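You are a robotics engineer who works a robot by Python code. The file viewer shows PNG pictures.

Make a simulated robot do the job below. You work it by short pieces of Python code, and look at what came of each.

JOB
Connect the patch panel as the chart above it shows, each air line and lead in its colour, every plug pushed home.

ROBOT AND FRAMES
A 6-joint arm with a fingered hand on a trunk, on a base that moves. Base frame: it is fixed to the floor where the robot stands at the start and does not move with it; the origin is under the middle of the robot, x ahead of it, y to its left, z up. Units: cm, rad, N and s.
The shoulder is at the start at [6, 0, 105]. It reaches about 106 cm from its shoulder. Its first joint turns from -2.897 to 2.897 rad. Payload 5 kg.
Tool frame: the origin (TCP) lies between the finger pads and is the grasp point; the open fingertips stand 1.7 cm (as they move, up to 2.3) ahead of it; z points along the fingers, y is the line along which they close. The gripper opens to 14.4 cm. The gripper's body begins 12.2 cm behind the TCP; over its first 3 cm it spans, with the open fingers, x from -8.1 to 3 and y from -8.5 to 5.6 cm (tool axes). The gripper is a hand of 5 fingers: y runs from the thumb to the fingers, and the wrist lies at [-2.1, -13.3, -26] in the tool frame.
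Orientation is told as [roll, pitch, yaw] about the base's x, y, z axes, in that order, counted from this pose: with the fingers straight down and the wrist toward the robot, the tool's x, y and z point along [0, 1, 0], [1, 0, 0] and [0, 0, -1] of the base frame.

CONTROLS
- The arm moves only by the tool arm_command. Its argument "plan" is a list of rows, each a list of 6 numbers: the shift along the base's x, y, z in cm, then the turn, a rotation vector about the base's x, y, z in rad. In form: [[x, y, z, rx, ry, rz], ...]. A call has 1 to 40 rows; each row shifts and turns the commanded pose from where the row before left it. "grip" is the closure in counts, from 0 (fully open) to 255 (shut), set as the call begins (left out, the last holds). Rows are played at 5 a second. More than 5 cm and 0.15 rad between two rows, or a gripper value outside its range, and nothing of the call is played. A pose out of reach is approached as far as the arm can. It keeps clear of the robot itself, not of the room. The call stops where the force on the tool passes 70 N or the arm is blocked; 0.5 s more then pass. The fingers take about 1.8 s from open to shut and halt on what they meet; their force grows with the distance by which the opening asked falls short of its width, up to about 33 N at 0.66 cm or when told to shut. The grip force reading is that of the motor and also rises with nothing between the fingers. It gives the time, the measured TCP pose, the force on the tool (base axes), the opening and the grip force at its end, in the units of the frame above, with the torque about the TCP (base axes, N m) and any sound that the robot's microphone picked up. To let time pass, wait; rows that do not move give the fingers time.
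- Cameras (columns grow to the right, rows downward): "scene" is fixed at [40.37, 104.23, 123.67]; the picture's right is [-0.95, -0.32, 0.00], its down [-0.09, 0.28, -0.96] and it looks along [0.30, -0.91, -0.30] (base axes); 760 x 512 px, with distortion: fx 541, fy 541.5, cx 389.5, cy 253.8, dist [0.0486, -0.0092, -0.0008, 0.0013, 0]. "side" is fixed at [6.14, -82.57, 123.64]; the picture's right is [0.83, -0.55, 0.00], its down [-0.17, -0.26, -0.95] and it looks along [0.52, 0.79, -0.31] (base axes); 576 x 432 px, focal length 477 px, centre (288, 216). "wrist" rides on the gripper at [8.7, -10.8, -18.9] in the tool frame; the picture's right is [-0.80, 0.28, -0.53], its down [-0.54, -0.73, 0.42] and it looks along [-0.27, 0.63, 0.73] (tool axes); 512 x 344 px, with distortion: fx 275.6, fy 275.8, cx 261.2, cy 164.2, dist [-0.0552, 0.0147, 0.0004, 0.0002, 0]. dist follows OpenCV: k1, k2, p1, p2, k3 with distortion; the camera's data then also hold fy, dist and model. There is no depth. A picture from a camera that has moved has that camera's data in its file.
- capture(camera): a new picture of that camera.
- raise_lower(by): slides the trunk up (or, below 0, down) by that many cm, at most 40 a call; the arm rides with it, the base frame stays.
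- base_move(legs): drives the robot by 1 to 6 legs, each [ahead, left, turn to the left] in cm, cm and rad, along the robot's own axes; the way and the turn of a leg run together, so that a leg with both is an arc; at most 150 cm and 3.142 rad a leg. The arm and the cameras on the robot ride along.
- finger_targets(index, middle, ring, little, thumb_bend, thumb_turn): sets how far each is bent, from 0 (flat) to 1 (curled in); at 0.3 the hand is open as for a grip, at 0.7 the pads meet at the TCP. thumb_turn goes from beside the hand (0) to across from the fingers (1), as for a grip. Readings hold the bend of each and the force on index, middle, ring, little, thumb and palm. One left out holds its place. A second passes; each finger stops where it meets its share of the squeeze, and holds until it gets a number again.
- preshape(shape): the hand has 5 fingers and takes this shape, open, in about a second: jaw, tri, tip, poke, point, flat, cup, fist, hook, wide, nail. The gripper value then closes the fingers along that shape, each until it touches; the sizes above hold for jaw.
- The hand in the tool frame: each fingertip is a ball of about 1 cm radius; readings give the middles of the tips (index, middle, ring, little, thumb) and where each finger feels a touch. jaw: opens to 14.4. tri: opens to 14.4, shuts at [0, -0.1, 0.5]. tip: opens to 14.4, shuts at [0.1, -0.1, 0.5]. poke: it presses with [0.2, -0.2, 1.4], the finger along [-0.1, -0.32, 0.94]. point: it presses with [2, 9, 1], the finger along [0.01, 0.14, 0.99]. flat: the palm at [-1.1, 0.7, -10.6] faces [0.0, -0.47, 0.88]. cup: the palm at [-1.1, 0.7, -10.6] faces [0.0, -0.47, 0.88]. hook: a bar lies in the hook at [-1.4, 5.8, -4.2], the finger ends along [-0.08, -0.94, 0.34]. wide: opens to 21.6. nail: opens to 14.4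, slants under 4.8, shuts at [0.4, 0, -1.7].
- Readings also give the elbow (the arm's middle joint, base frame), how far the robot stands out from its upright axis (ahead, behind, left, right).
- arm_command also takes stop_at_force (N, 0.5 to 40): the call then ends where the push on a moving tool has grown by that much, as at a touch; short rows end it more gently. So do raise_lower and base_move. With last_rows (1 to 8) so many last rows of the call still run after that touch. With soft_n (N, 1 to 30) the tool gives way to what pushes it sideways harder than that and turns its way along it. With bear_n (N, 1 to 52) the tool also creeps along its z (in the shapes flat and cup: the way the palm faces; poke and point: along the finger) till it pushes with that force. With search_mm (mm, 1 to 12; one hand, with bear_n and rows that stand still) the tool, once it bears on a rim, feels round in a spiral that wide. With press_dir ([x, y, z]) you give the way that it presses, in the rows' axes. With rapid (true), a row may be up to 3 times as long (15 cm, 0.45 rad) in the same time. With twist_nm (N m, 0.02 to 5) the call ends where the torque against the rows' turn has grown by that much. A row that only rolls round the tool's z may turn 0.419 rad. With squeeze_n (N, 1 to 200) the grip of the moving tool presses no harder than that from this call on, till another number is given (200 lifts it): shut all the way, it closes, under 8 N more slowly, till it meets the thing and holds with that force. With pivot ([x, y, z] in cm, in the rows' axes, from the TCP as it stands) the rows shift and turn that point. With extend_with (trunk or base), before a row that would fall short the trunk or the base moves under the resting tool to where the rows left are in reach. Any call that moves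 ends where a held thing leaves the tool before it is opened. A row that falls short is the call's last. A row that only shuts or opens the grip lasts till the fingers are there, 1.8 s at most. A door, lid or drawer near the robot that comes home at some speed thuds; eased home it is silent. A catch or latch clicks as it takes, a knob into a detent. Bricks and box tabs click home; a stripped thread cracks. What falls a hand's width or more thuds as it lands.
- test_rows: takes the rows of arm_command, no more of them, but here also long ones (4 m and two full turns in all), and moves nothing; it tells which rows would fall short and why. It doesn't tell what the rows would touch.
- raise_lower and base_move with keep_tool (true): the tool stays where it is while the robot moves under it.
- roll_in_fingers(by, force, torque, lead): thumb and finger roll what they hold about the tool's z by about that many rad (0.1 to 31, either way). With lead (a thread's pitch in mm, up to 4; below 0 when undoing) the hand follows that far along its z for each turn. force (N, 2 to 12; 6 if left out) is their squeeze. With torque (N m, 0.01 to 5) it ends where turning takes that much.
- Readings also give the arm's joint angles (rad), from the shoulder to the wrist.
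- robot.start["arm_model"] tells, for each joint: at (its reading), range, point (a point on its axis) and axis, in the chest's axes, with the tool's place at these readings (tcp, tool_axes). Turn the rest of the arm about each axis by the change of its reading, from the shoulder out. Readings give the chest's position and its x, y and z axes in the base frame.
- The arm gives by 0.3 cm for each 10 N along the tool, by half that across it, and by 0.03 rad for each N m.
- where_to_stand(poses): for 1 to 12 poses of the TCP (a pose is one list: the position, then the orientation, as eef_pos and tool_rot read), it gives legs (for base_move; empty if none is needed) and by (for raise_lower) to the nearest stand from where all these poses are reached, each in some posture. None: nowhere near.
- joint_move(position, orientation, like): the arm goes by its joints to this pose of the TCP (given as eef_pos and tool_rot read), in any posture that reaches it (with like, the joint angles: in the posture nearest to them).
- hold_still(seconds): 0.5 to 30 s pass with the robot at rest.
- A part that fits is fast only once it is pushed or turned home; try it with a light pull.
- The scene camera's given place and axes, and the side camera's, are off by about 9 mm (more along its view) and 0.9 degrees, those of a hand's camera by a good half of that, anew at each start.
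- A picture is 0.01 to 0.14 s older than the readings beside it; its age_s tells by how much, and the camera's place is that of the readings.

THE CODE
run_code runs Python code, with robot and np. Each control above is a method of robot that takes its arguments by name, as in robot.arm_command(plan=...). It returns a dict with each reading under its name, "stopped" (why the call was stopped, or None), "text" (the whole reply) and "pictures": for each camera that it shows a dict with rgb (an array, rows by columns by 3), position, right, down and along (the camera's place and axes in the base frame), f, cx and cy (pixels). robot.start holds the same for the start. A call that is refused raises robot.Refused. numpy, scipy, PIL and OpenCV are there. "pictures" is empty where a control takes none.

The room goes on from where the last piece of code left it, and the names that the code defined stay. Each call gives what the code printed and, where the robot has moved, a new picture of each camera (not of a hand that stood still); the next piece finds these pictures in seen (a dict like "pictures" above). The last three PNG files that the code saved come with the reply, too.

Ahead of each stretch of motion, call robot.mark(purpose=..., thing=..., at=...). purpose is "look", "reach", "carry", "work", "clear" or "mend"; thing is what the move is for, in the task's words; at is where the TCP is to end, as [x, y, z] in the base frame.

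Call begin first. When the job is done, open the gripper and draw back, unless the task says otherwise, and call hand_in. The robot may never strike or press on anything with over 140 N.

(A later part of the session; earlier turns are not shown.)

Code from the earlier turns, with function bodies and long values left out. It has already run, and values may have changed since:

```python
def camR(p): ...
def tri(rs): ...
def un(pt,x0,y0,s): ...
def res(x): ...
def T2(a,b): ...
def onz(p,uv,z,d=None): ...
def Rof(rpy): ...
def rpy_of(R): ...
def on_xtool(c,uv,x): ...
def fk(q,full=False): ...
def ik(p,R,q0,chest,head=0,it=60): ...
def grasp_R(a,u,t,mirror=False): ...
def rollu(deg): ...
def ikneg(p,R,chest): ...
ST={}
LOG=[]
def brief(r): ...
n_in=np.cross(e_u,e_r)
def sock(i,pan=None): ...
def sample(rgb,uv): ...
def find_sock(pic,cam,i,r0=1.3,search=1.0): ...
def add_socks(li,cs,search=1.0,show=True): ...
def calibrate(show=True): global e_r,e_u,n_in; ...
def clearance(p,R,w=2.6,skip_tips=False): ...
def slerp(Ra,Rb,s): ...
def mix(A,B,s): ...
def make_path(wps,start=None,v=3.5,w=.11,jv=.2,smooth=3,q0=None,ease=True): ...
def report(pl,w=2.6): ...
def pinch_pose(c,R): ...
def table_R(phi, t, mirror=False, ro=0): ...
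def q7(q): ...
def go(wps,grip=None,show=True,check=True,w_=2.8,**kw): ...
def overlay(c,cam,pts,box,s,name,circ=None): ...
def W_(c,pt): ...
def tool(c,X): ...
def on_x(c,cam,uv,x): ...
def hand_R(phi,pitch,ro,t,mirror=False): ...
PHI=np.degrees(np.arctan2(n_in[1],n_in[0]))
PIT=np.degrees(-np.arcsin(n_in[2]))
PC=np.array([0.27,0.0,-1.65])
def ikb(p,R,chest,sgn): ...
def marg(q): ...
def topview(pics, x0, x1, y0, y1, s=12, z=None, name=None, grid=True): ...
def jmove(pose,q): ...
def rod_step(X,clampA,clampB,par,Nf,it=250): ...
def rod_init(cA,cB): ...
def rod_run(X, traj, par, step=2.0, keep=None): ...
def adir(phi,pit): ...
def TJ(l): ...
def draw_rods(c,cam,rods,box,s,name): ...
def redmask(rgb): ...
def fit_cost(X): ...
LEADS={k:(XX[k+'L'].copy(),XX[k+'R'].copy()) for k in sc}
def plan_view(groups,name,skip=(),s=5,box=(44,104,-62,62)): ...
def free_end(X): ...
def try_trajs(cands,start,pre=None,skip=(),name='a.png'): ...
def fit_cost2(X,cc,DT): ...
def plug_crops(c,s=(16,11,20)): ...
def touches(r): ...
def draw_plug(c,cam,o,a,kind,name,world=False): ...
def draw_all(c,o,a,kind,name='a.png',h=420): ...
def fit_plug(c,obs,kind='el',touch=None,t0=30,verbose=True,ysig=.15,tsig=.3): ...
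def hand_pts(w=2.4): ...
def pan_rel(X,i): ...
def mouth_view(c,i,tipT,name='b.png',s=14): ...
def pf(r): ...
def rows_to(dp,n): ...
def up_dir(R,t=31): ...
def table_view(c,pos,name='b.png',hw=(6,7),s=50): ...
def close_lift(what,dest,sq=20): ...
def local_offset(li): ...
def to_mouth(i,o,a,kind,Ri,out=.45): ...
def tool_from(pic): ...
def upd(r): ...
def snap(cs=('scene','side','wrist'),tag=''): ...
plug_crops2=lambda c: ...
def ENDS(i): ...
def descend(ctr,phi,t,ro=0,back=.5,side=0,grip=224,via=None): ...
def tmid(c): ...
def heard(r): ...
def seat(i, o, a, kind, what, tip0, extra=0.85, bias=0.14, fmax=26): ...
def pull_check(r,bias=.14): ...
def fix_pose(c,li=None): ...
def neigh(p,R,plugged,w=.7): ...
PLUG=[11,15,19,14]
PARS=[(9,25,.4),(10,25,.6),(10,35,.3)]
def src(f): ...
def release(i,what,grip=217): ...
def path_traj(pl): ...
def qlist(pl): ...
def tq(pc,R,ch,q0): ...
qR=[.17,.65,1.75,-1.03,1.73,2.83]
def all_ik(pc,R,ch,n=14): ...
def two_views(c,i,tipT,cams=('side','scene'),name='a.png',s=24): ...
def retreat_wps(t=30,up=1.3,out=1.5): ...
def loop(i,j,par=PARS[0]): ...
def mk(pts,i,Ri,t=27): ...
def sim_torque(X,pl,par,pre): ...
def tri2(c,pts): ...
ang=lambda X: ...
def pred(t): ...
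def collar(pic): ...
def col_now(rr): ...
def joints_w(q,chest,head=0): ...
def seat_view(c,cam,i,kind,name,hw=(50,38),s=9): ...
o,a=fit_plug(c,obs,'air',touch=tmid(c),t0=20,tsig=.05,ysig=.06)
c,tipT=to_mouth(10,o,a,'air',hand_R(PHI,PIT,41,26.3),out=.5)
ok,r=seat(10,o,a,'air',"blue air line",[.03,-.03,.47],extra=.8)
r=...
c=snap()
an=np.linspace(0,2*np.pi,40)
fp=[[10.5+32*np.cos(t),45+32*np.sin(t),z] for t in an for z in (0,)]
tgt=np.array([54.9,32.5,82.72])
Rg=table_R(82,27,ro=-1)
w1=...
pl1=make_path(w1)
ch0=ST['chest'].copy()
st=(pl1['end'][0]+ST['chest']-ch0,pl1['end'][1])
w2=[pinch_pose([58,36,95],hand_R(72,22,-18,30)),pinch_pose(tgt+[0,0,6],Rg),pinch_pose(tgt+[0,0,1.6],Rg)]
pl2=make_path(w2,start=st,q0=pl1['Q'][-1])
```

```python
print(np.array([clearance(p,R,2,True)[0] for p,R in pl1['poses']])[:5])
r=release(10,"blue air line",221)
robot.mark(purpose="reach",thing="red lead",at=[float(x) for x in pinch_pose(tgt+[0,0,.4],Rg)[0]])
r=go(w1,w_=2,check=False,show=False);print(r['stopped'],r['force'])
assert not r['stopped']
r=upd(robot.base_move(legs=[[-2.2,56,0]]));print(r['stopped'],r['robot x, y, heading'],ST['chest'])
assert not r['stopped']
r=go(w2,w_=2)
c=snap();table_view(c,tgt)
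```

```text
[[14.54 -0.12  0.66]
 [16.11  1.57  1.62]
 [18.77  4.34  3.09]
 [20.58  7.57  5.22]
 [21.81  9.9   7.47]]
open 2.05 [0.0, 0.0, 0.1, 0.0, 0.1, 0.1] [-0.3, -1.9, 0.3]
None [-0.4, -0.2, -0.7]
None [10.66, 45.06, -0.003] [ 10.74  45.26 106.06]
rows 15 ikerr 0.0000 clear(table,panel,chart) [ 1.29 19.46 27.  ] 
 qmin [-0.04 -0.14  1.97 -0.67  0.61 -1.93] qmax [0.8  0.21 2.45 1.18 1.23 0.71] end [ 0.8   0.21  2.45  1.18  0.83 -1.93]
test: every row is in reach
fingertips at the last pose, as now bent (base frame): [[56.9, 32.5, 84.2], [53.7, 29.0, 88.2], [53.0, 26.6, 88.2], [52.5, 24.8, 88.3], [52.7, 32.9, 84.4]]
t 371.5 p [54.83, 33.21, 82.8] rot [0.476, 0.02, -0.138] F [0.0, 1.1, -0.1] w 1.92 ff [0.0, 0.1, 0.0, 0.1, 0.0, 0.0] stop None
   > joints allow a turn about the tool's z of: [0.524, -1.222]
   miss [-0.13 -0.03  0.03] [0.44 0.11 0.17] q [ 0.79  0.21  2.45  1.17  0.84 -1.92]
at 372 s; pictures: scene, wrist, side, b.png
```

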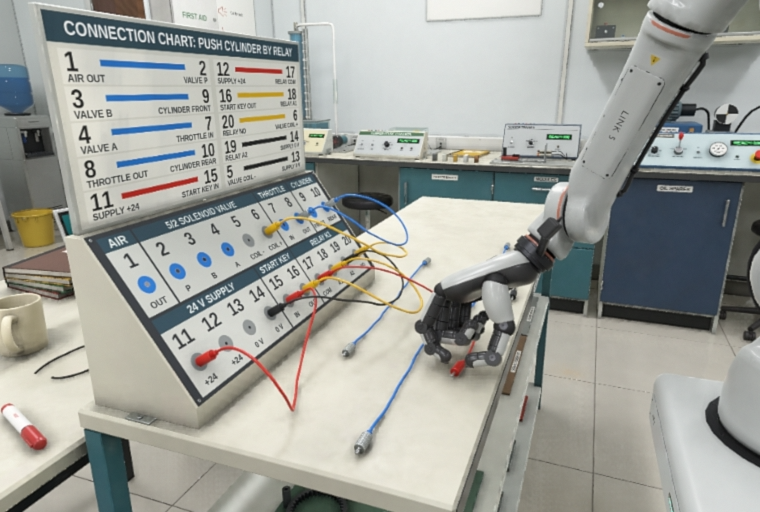

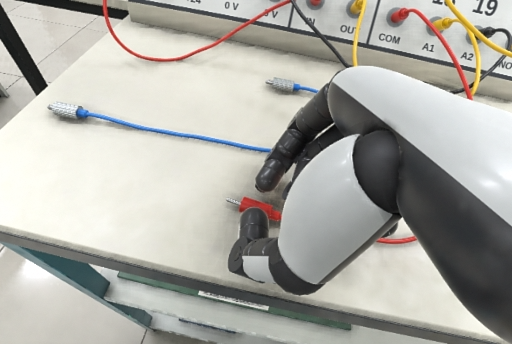

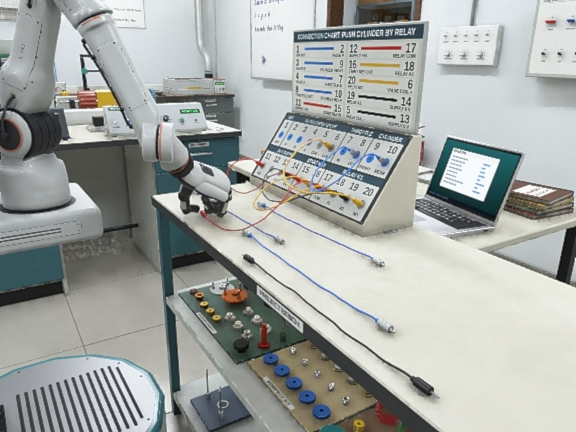

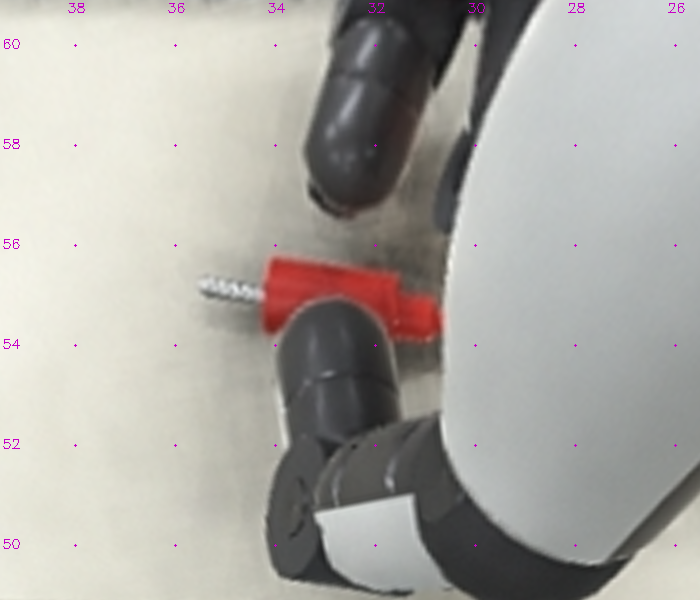

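```python
r=descend([54.82,32.93],82,27,ro=-.5,back=.55,grip=None)
z=W_(ST,PC)[2];ok=False
if z<83.3:
    ok=close_lift("red lead",sock(12));print(ok)
if ok:
    Ri=hand_R(PHI,PIT,-11,30)
    W1=mk([((57,35,92),(74,16,-16)),((64,41,98),(48,30,-20)),((74,46,98.5),(12,35,-14))],12,Ri,29)
    r=go(W1,v=3.2,w_=1)
    c=snap();add_socks(len(LOG)-1,['wrist']);fix_pose(c);plug_crops(c)
```

```text
down [-0.03  0.02  0.05] [-0.8, 1.0, -1.0] [0.1, 0.0, 0.0, 0.1, 0.0, 0.1] None
bear [54.84 32.38 83.18] [-0.7, 0.3, 2.5] [2.2, 0.0, 0.0, 0.0, 1.4, 0.1] [[-0.28, 1.27, -0.6], None, None, None, [-0.2, -1.3, -0.62]]
shut 0.94 [2.9, 0.0, 0.0, 0.0, 2.9, 0.0] [[0.27, 0.58, -1.37], None, None, None, [0.22, -0.81, -1.67]] [54.66 32.27 82.97]
lift 0.63 [6.4, 0.0, 0.1, 0.1, 6.3, 0.1] [[0.14, 0.46, -1.28], None, None, None, [0.3, -0.68, -1.26]] None
True
rows 23 ikerr 0.0000 clear(table,panel,chart) [2.23 4.06 3.46] 
 qmin [-0.17 -0.09  1.21 -0.98  0.56 -1.93] qmax [0.8  0.74 2.47 1.17 1.74 1.42] end [-0.17  0.74  1.21 -0.98  1.74  1.42]
test: every row is in reach
fingertips at the last pose, as now bent (base frame): [[80.9, 46.0, 91.4], [80.0, 46.7, 98.4], [77.7, 47.1, 99.5], [76.2, 47.3, 100.5], [81.1, 48.7, 92.0]]
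t 381.6 p [80.51, 47.63, 90.1] rot [-0.1, 0.155, -1.707] F [-0.6, -0.6, -0.4] w 0.42 ff [8.1, 0.1, 0.0, 0.1, 8.2, 0.0] stop None
   > touch: [[0.37, 0.49, -1.33], -, -, -, [0.39, -0.61, -1.31]]
   > joints allow a turn about the tool's z of: [0.698, -1.396]
   miss [ 0.2  -0.05  0.05] [-0.09  0.25  0.21] q [-0.17  0.74  1.2  -0.98  1.75  1.41]
91 wrist 1:(0.06,0.18,r1.26) 2:(0.03,0.20,r1.26) 11:(0.06,0.23,r1.27) 12:(0.03,0.29,r1.26) 13:(-0.00,0.32,r1.24)
pose fix [-0.08 -0.15  0.04] [ 0.01  0.02 -0.05] cost 2.3 n 5
{'scene': (217, 310, 16), 'wrist': (204, 164, 11), 'side': (240, 147, 20)}
at 382 s; pictures: scene, wrist, side, a.png, b.png, c.png
```

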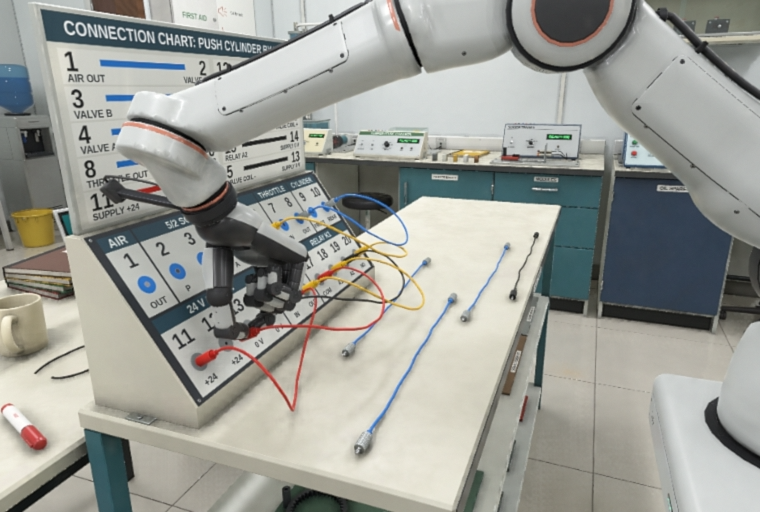

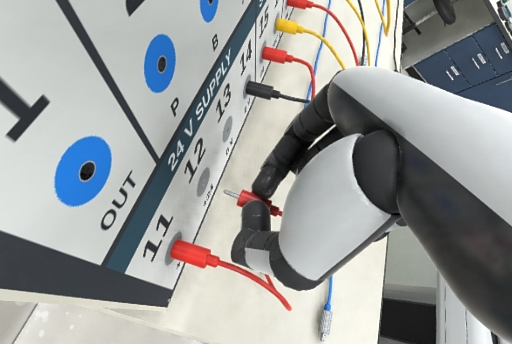

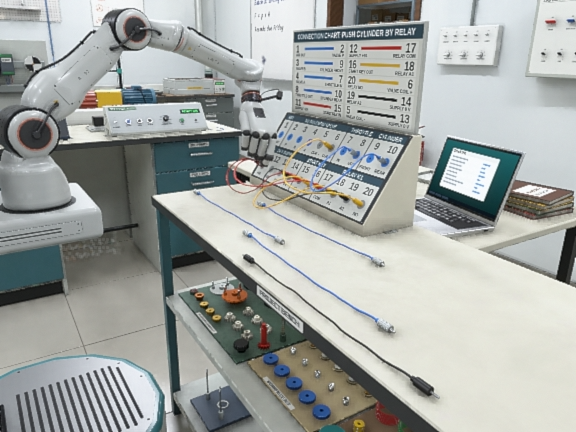

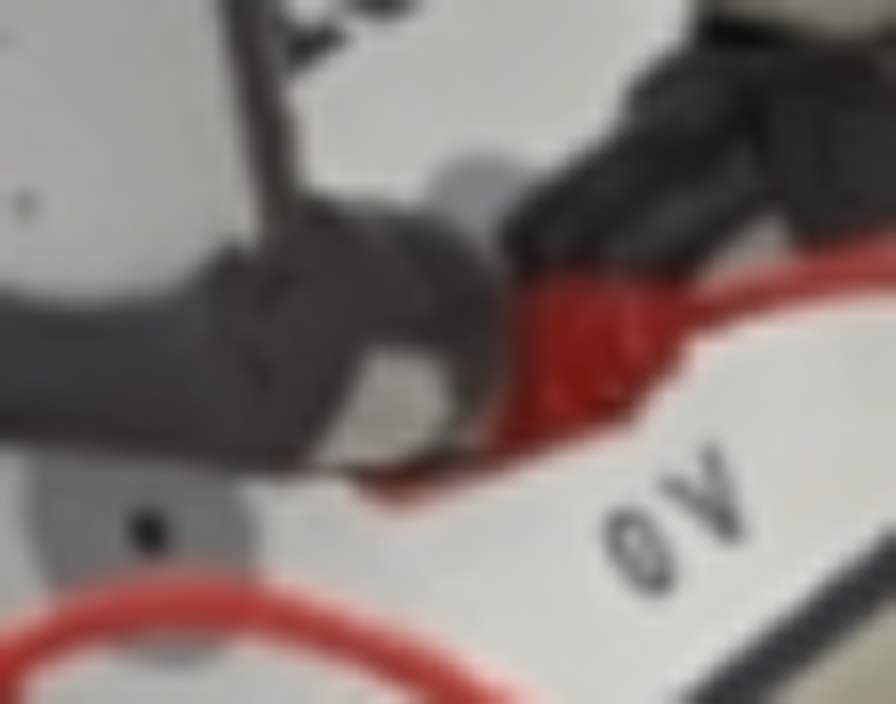

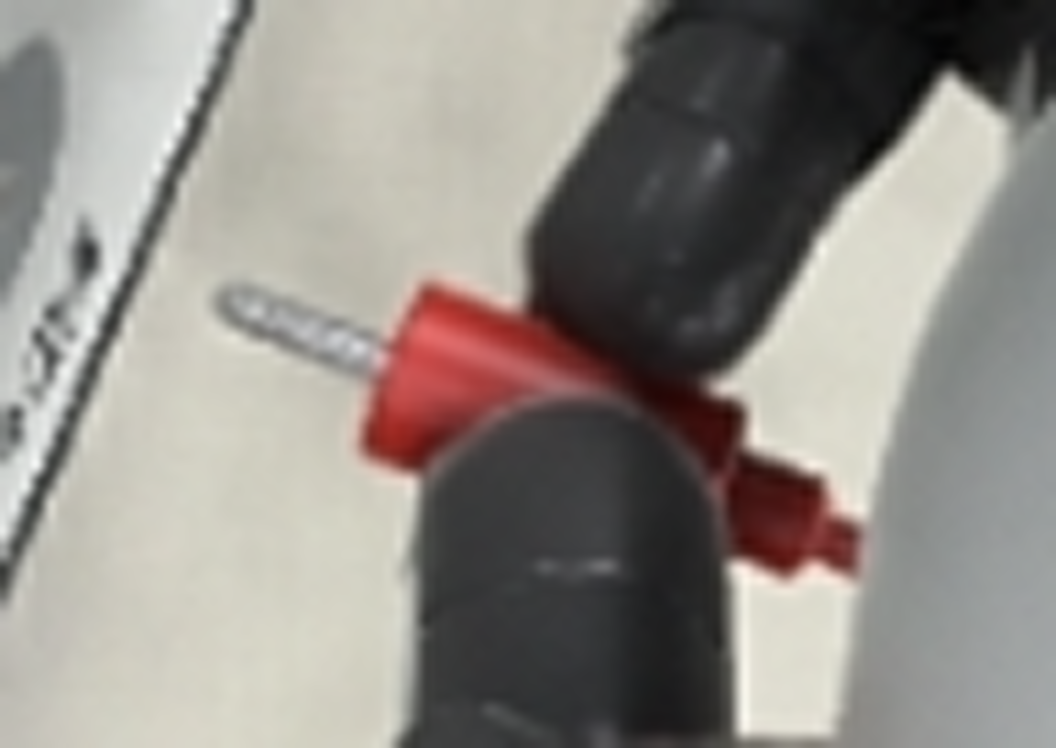

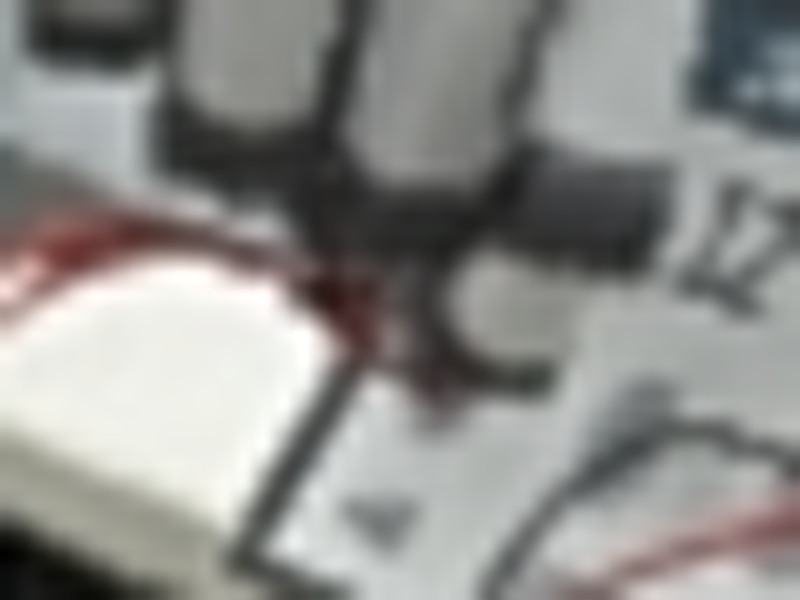

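```python
obs=[('wrist','tip',(213,297),.3),('wrist','front',(388,365),.6),('wrist','rear',(718,487),.8),('wrist','rel',(812,528),.8),('wrist','r',(450,286),.4),('wrist','r',(380,460),.4),('wrist','r',(732,400),.5),
('scene','r',(415,511),.5),('scene','r',(615,435),.5),('scene','ax',(715,312),.8)]
o,a=fit_plug(c,obs,'el',touch=tmid(c),t0=22,tsig=.06,ysig=.06);draw_all(c,o,a,'el')
c,tipT=to_mouth(12,o,a,'el',hand_R(PHI,PIT,-9,28.8),out=.5)
```

```text
centre [ 0.58 -0.09 -0.81] t 21.1 yaw -0.0 tip [ 3.05 -0.1   0.14] sd [0.02 0.03 0.04 1.5  1.07] cost 2.0
home clearance (array([7.23, 0.83, 0.3 ]), (np.int64(2), np.int64(2), np.int64(56))) misalign 7.5
tip [0.06 0.02 0.39] None [0.7, 0.1, 0.0]
(197, 164, 12)
at 383 s; pictures: scene, wrist, side, a.png, b.png
```

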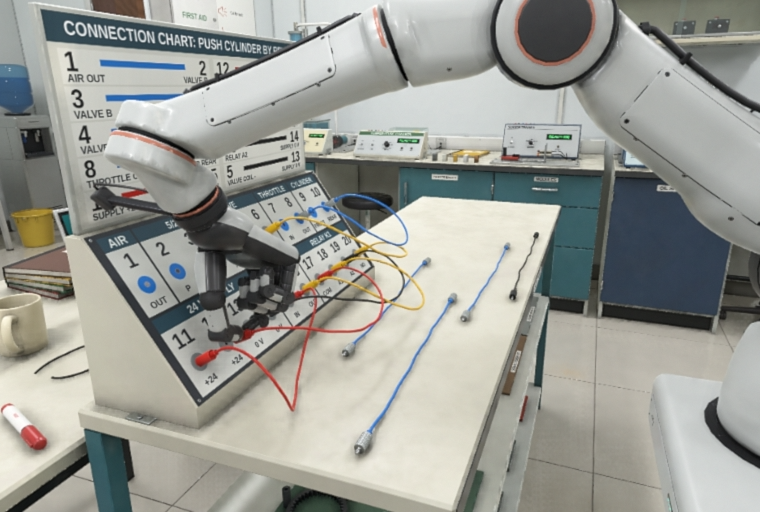

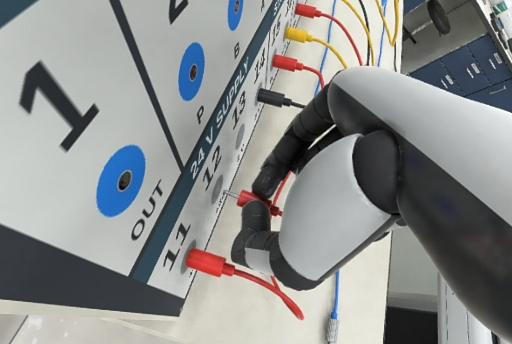

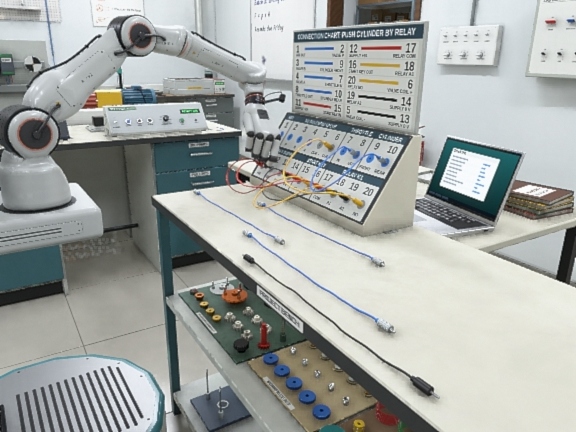

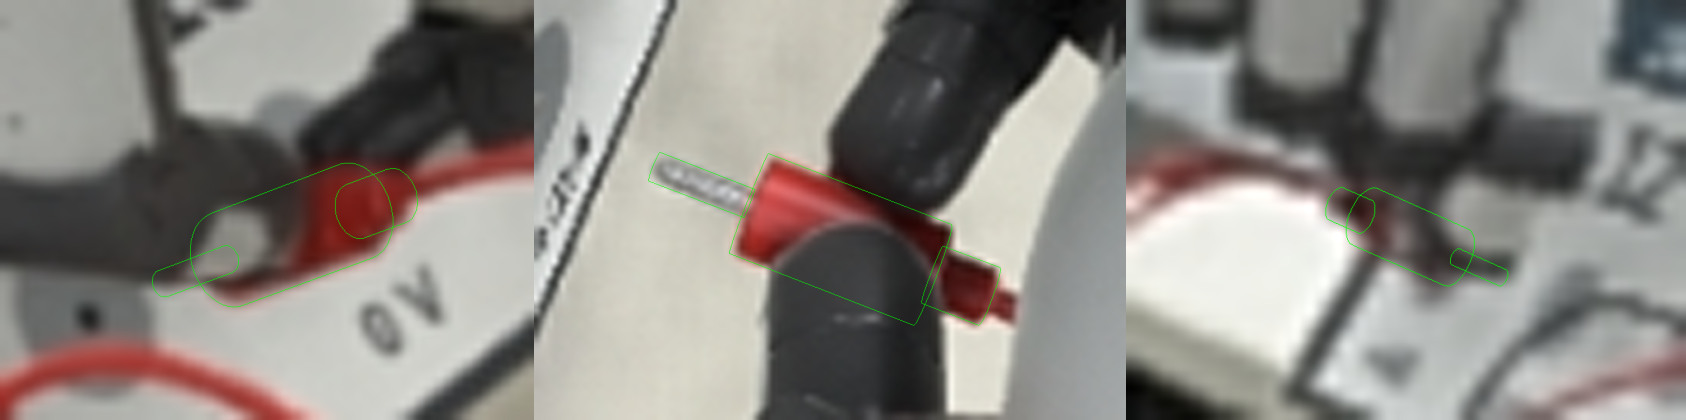

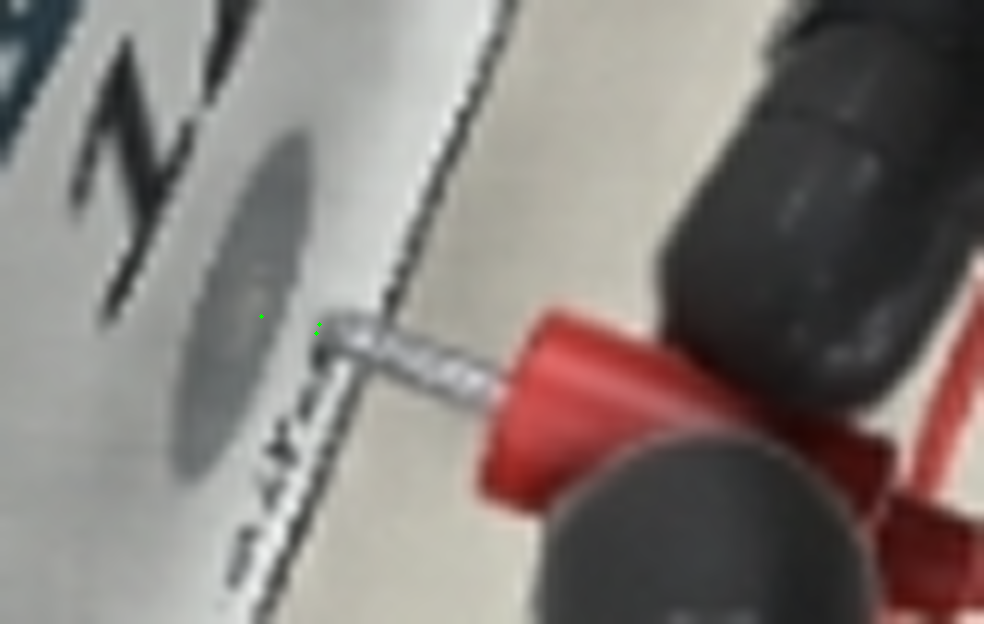

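```python
ok,r=seat(12,o,a,'el',"red lead",[.04,0,.53])
if ok:r=pull_check(r)
print(r['finger forces'],r['width'])
c=snap();mouth_view(c,12,tipT,s=12)
```

```text
entered: tip [-0.13 -0.11 -0.37] F [0.15 0.43 2.86] None
t 386.6 p [83.68, 47.32, 88.6] rot [-0.109, 0.132, -1.698] F [-16.9, -3.3, 9.5] w 0.37 ff [35.1, 0.0, 0.1, 0.0, 30.1, 0.1] stop None
   > mean force: [-17.51, -2.59, 10.05]
   > touch: [[0.19, 0.53, -0.94], -, -, -, [0.1, -0.72, -1.09]]
   > joints allow a turn about the tool's z of: [0.349, -1.396]
   > heard: snap
centre [-0.06 -0.08  0.79] F [ 3.02 -1.78 20.05]
pull [ 1.39 -0.08 -4.68] []
[32.2, 0.0, 0.1, 0.1, 29.9, 0.0] 0.26
(197, 164, 12)
at 388 s; pictures: scene, wrist, side, b.png
```

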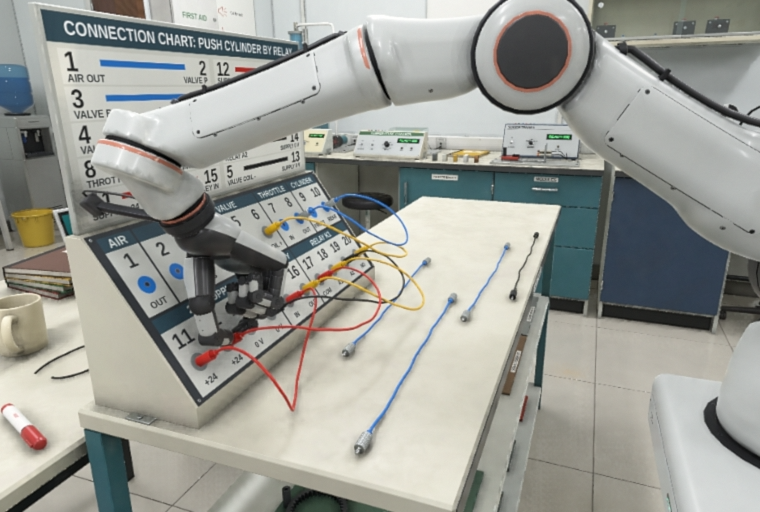

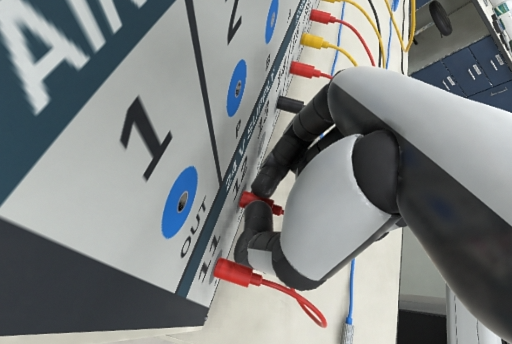

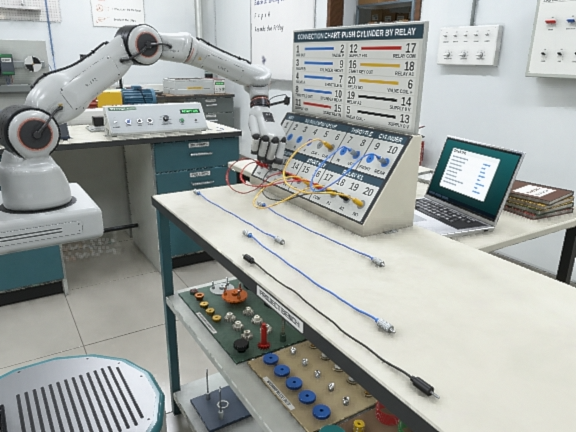

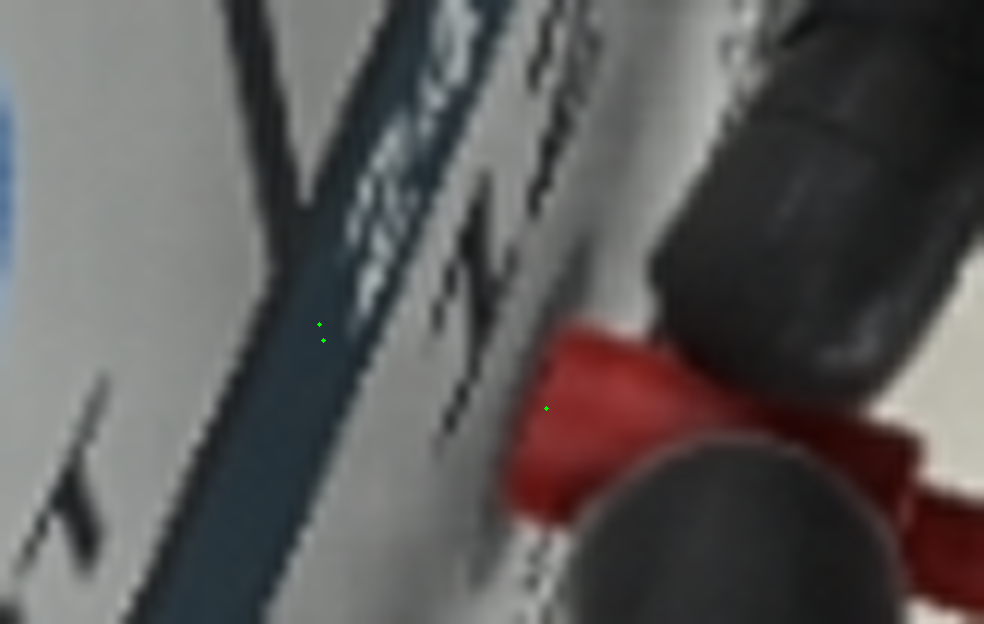

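```python
PLUG.append(12)
PARS[:]=[(10.7,25,.5),(10,18,.7),(11,40,.35)]
for z in (106,100):
  for pos,phi in (([54,22],-105),([54,22],-120),([56,26],-120),([53,18],-115)):print(z,pos,phi,tq([*pos,83.1],table_R(phi,26),[10.7,45.2,z],qR))
tgt=np.array([50.8,-.55,82.72]);Rg=table_R(90,27,ro=0)
wK=retreat_wps(up=1.2,out=1.7)+[pinch_pose([70,36,101],hand_R(28,35,-20,30)),pinch_pose([56,12,98],hand_R(70,25,-20,30)),pinch_pose(tgt+[0,0,6],Rg),pinch_pose(tgt+[0,0,1.6],Rg)]
pl=make_path(wK);report(pl,2);qg=pl['Q'][-1];st=pinch_pose(tgt+[0,0,2.5],Rg)
XK=rod_init(*LEADS['K2']);Ri=hand_R(PHI,PIT,-4,30)
Ws=[mk([((52,8,93),(84,12,-14)),((53,30,104),(70,25,-20)),((57,52,110),(50,30,-20)),((72,47,102),(12,35,-10))],13,Ri,29),
    mk([((52,8,93),(84,12,-14)),((52,30,104),(70,25,-20)),((54,58,112),(50,30,-20)),((71,49,103),(12,35,-10))],13,Ri,29)]
pls=[make_path(w,start=st,q0=qg,v=3.6) for w in Ws]
for p_ in pls:report(p_,1)
s0=[((50.8,0,82.75),90,0)]
try_trajs([s0+path_traj(p_)+ENDS(13)[1:] for p_ in pls],XK,skip=('Y2','R2','Y1','B2','K2'))
```

```text
106 [54, 22] -105 (array([ 0.26,  0.66,  1.74, -0.9 ,  1.74,  2.94]), np.float64(0.0))
106 [54, 22] -120 (array([ 0.33,  0.73,  1.62, -0.82,  1.86,  3.  ]), np.float64(0.0))
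106 [56, 26] -120 (array([ 0.25,  0.74,  1.59, -0.79,  1.9 ,  3.  ]), np.float64(0.027))
106 [53, 18] -115 (array([ 0.38,  0.71,  1.64, -0.89,  1.82,  2.93]), np.float64(0.0))
100 [54, 22] -105 (array([ 0.26,  0.55,  1.74, -0.96,  1.88,  2.83]), np.float64(0.0))
100 [54, 22] -120 (array([ 0.33,  0.62,  1.62, -0.9 ,  2.01,  2.9 ]), np.float64(0.0))
100 [56, 26] -120 (array([ 0.25,  0.64,  1.59, -0.86,  2.05,  2.93]), np.float64(0.0))
100 [53, 18] -115 (array([ 0.38,  0.61,  1.64, -0.96,  1.96,  2.83]), np.float64(0.0))
rows 24 ikerr 0.0001 clear(table,panel,chart) [1.32 0.56 0.05] 
 qmin [-0.17  0.07  1.03 -1.06  0.88 -1.92] qmax [1.23 0.87 1.96 0.4  1.88 1.34] end [ 1.23  0.8   1.45  0.4   1.46 -1.92]
rows 26 ikerr 0.0000 clear(table,panel,chart) [2.22 4.06 4.09] 
 qmin [-0.25 -0.34  1.29 -1.07  0.98 -1.91] qmax [1.23 0.79 2.21 0.39 1.66 1.41] end [-0.13  0.7   1.29 -1.07  1.66  1.41]
rows 28 ikerr 0.0000 clear(table,panel,chart) [2.22 4.06 4.09] 
 qmin [-0.37 -0.41  1.29 -1.07  0.98 -1.91] qmax [1.23 0.79 2.24 0.39 1.68 1.41] end [-0.13  0.7   1.29 -1.07  1.66  1.41]
[  52.21   14.76   82.7  -104.1 ] [  52.47   14.67   82.72 -100.53] [  52.3    14.79   82.68 -104.14] 
[ 51.08  19.87  82.7  -98.01] [ 51.47  19.82  82.72 -94.41] [ 50.95  19.83  82.68 -99.56]
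at 388 s; pictures: a.png
```

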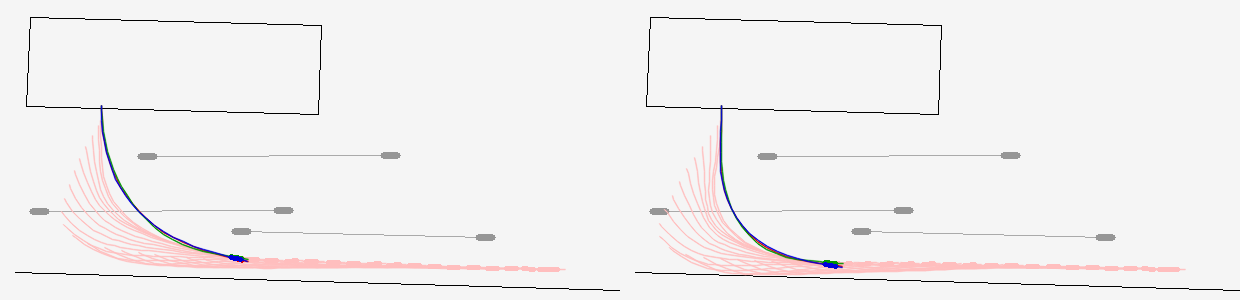

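```python
WK=mk([((54,8,93),(82,12,-14)),((56.5,30,104),(70,25,-20)),((58.5,58,112),(50,30,-20)),((72.5,49,103),(12,35,-10))],13,Ri,29)
p_=make_path(WK,start=st,q0=qg,v=3.6);report(p_,1)
try_trajs([s0+path_traj(p_)+ENDS(13)[1:]],XK,skip=('Y2','R2','Y1','B2','K2'))
r=release(12,"red lead",221)
wK=retreat_wps(up=1.2,out=1.7)+wK[2:]
robot.mark(purpose="reach",thing="black lead",at=[float(x) for x in pinch_pose(tgt+[0,0,.4],Rg)[0]])
print(np.array([clearance(p,R,2,True)[0] for p,R in make_path(wK)['poses']]).min(0))
r=go(wK,w_=2,check=False)
c=snap();table_view(c,tgt)
```

```text
rows 28 ikerr 0.0000 clear(table,panel,chart) [2.22 4.06 4.09] 
 qmin [-0.34 -0.28  1.29 -1.07  0.96 -1.91] qmax [1.23 0.79 2.14 0.4  1.7  1.41] end [-0.13  0.7   1.29 -1.07  1.66  1.41]
[ 54.35  20.    82.7  -87.77] [ 54.59  20.02  82.72 -89.7 ] [ 54.41  19.93  82.68 -86.76] 
open 2.08 [0.1, 0.1, 0.0, 0.0, 0.1, 0.0] [0.5, 0.4, 0.0]
[1.66 0.54 0.05]
rows 24 ikerr 0.0001 clear(table,panel,chart) [1.32 0.54 0.05] 
 qmin [-0.17  0.08  1.01 -1.06  0.88 -1.92] qmax [1.23 0.88 1.95 0.4  1.88 1.33] end [ 1.23  0.81  1.45  0.4   1.45 -1.92]
test: every row is in reach
fingertips at the last pose, as now bent (base frame): [[52.7, -0.4, 84.4], [50.0, -4.2, 88.3], [49.6, -6.8, 88.4], [49.5, -8.8, 88.5], [48.5, -0.6, 84.5]]
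t 396.1 p [50.6, -0.04, 82.76] rot [0.473, -0.003, -0.002] F [0.1, -0.2, 0.5] w 2.0 ff [0.1, 0.0, 0.1, 0.0, 0.0, 0.0] stop None
   > joints allow a turn about the tool's z of: [3.316, -0.873]
   miss [-0.19 -0.27  0.08] [ 0.01 -0.1  -0.06] q [ 1.23  0.8   1.46  0.4   1.45 -1.92]
at 396 s; pictures: scene, wrist, side, a.png, b.png
```

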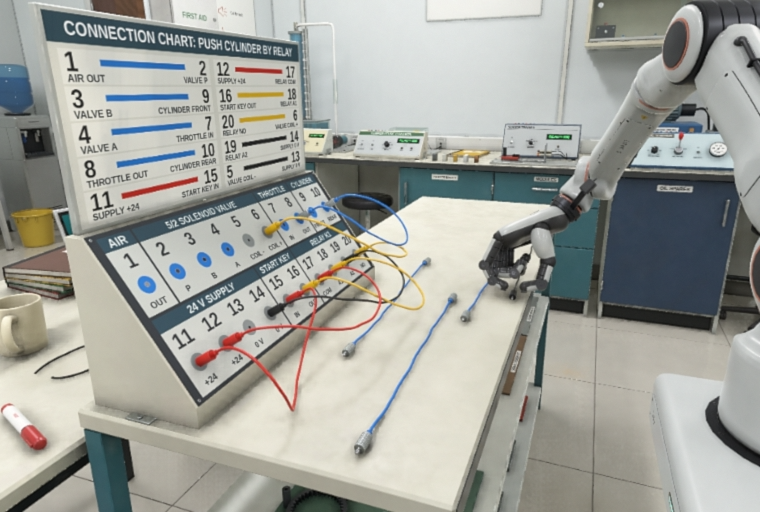

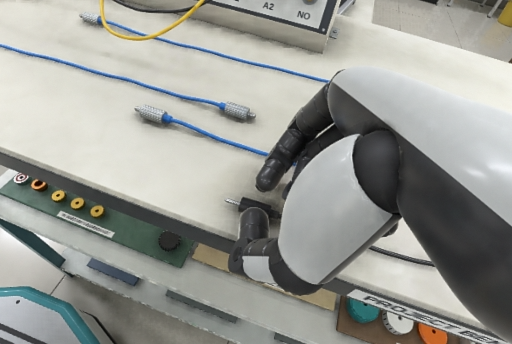

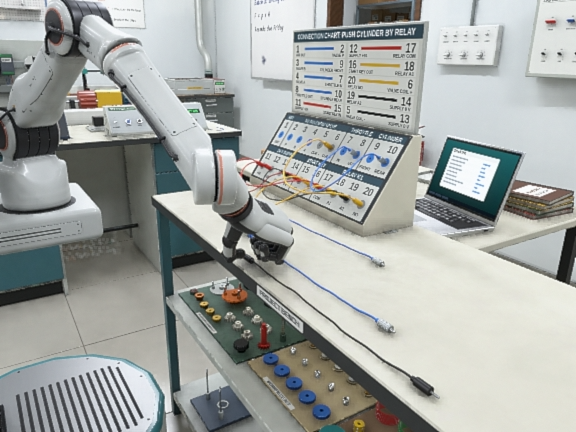

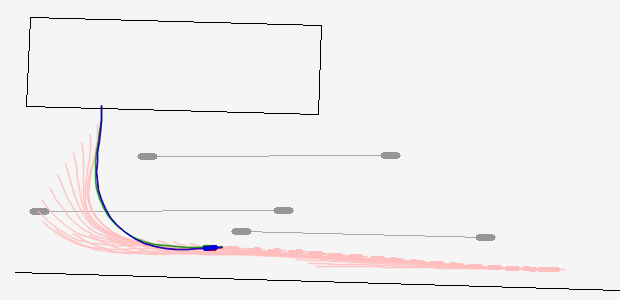

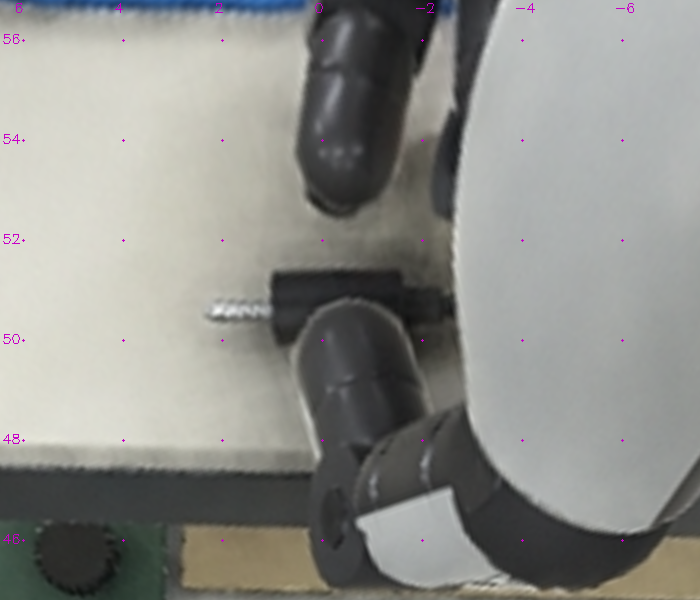

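```python
r=descend([50.68,-.3],91.5,27,ro=-1,back=.55,grip=None)
z=W_(ST,PC)[2];ok=False
if z<83.35:
    ok=close_lift("black lead",sock(13));print(ok)
if ok:
    r=go(WK,v=3.5,w_=1)
    c=snap();add_socks(len(LOG)-1,['wrist']);fix_pose(c);plug_crops(c)
```

```text
down [ 0.    0.21 -0.02] [0.3, -0.5, 0.0] [0.1, 0.0, 0.0, 0.1, 0.1, 0.0] None
bear [50.73 -0.58 82.97] [0.5, -0.1, 3.4] [2.4, 0.1, 0.0, 0.0, 0.8, 0.1] [[-0.34, 1.32, -0.68], None, None, None, [-0.17, -1.23, -0.65]]
shut 0.9 [5.6, 0.1, 0.1, 0.1, 5.5, 0.0] [[0.19, 0.74, -1.35], None, None, None, [0.15, -0.86, -1.48]] [50.71 -0.69 83.17]
lift 0.67 [6.9, 0.1, 0.1, 0.0, 7.1, 0.1] [[0.27, 0.66, -1.22], None, None, None, [0.19, -0.72, -1.5]] None
True
rows 29 ikerr 0.0000 clear(table,panel,chart) [2.02 4.06 4.09] 
 qmin [-0.35 -0.27  1.28 -1.07  0.96 -1.91] qmax [1.22 0.8  2.13 0.38 1.71 1.4 ] end [-0.13  0.71  1.28 -1.07  1.67  1.4 ]
test: every row is in reach
fingertips at the last pose, as now bent (base frame): [[80.7, 40.4, 91.6], [79.8, 41.7, 98.7], [77.6, 42.1, 99.8], [76.0, 42.3, 100.7], [80.8, 43.2, 92.0]]
t 407.4 p [80.3, 41.91, 90.14] rot [-0.092, 0.064, -1.634] F [0.4, -0.1, -0.6] w 0.6 ff [8.4, 0.0, 0.0, 0.1, 8.6, 0.1] stop None
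   > touch: [[0.27, 0.65, -1.34], -, -, -, [0.3, -0.71, -1.37]]
   > joints allow a turn about the tool's z of: [0.698, -1.396]
   miss [0.14 0.16 0.13] [0.39 0.12 0.07] q [-0.13  0.71  1.28 -1.07  1.67  1.4 ]
95 wrist 2:(-0.08,0.19,r1.26) 3:(-0.11,0.18,r1.26) 12:(-0.11,0.28,r1.27) 13:(-0.15,0.31,r1.25) 14:(-0.20,0.29,r1.24)
pose fix [ 0.07 -0.14  0.05] [-0.05  0.05  0.02] cost 1.8 n 5
{'scene': (240, 293, 16), 'wrist': (204, 164, 11), 'side': (249, 150, 20)}
at 407 s; pictures: scene, wrist, side, a.png, b.png, c.png
```

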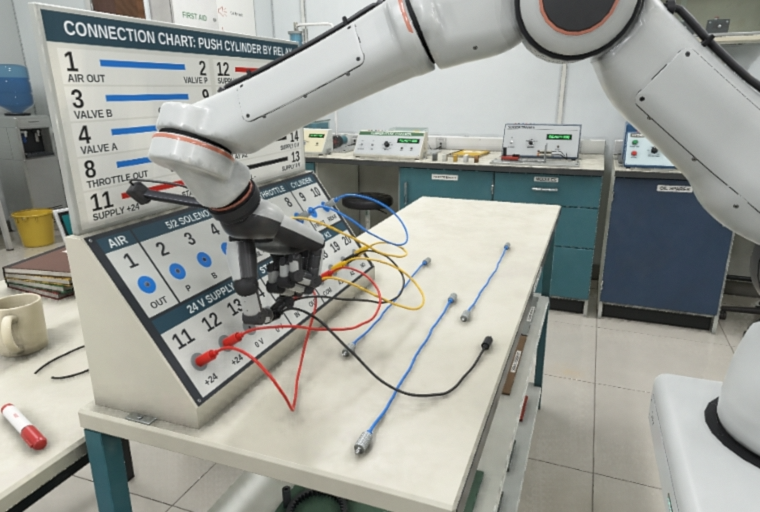

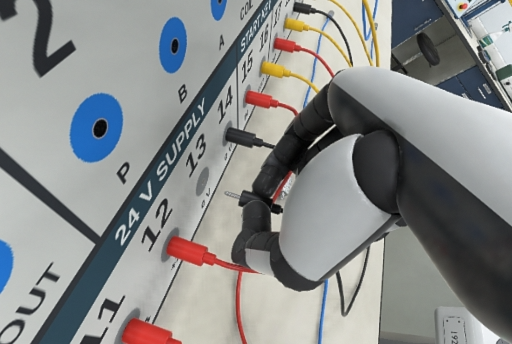

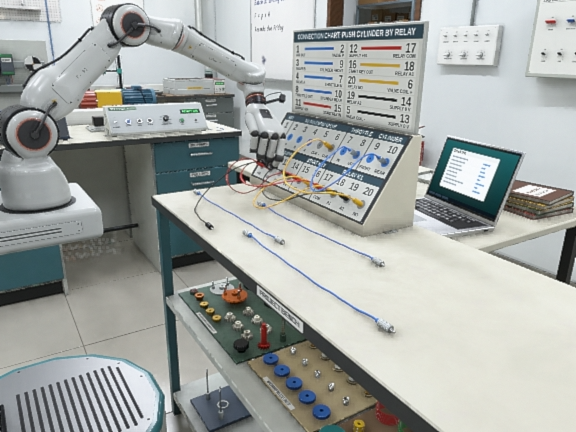

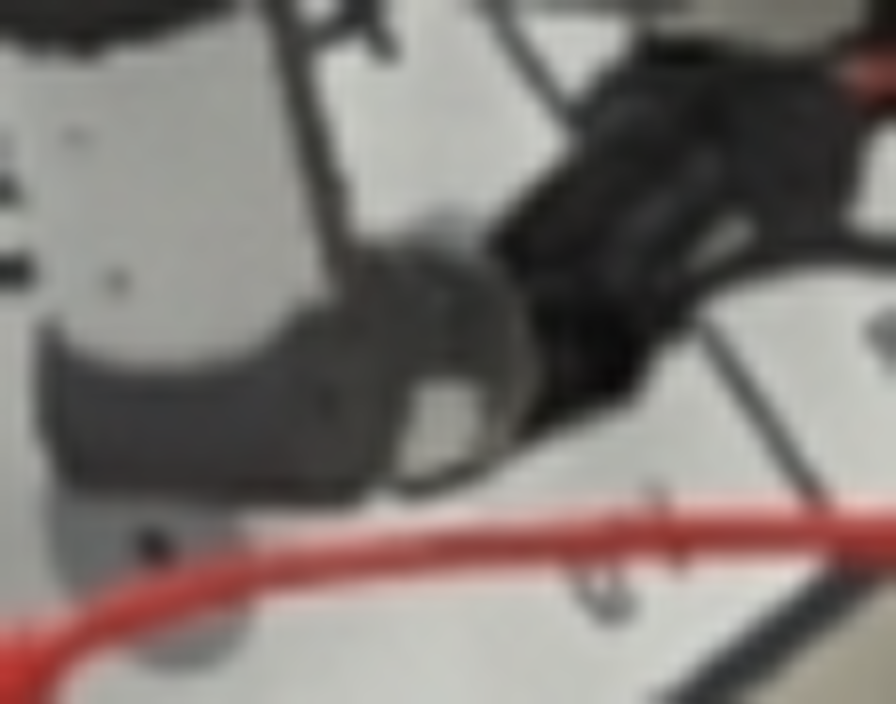

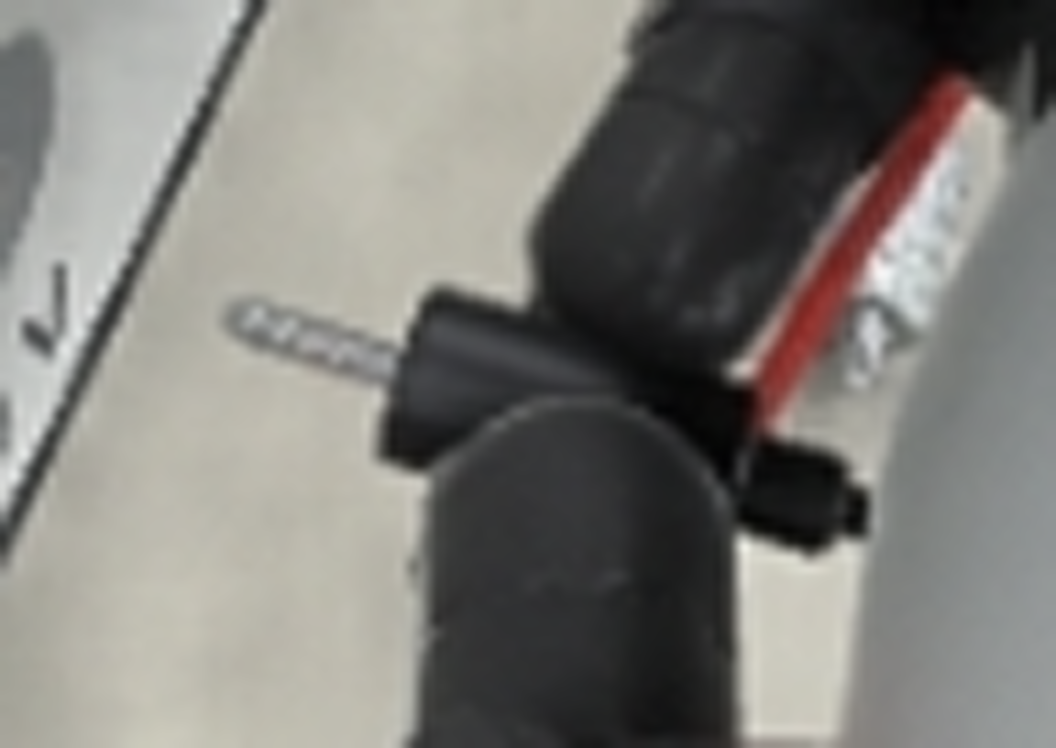

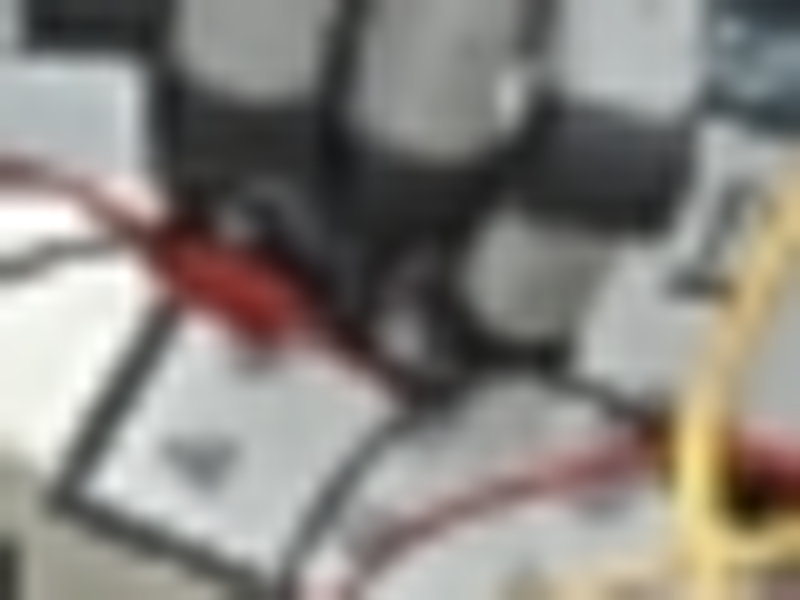

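```python
obs=[('wrist','tip',(222,314),.3),('wrist','front',(401,370),.6),('wrist','rear',(736,475),.8),('wrist','rel',(830,512),.8),('wrist','r',(455,290),.4),('wrist','r',(395,463),.4),('wrist','r',(745,392),.5),
('scene','r',(430,498),.5),('scene','r',(615,410),.5),('scene','ax',(705,292),.8)]
o,a=fit_plug(c,obs,'el',touch=tmid(c),t0=23.5,tsig=.06,ysig=.06);draw_all(c,o,a,'el')
Ri=hand_R(PHI,PIT,-4,29);p=sock(13)-1.31*n_in-Ri@o;print(neigh(p,Ri,PLUG))
c,tipT=to_mouth(13,o,a,'el',Ri,out=.5);print(ST['r']['finger forces'],ST['r']['touch'])
```

```text
centre [ 0.54 -0.12 -0.98] t 24.0 yaw -1.7 tip [ 2.96 -0.2   0.09] sd [0.02 0.03 0.05 1.62 1.13] cost 4.5
[(14, (-0.02, 3)), (12, (-0.02, 14))]
home clearance (array([7.27, 0.71, 0.8 ]), (np.int64(0), np.int64(2), np.int64(56))) misalign 5.2
tip [ 0.05 -0.08  0.42] None [-0.5, 0.0, -1.1]
(197, 165, 12)
[8.4, 0.0, 0.0, 0.0, 8.6, 0.1] [[0.24, 0.59, -1.3], None, None, None, [0.24, -0.73, -1.39]]
at 408 s; pictures: scene, wrist, side, a.png, b.png
```

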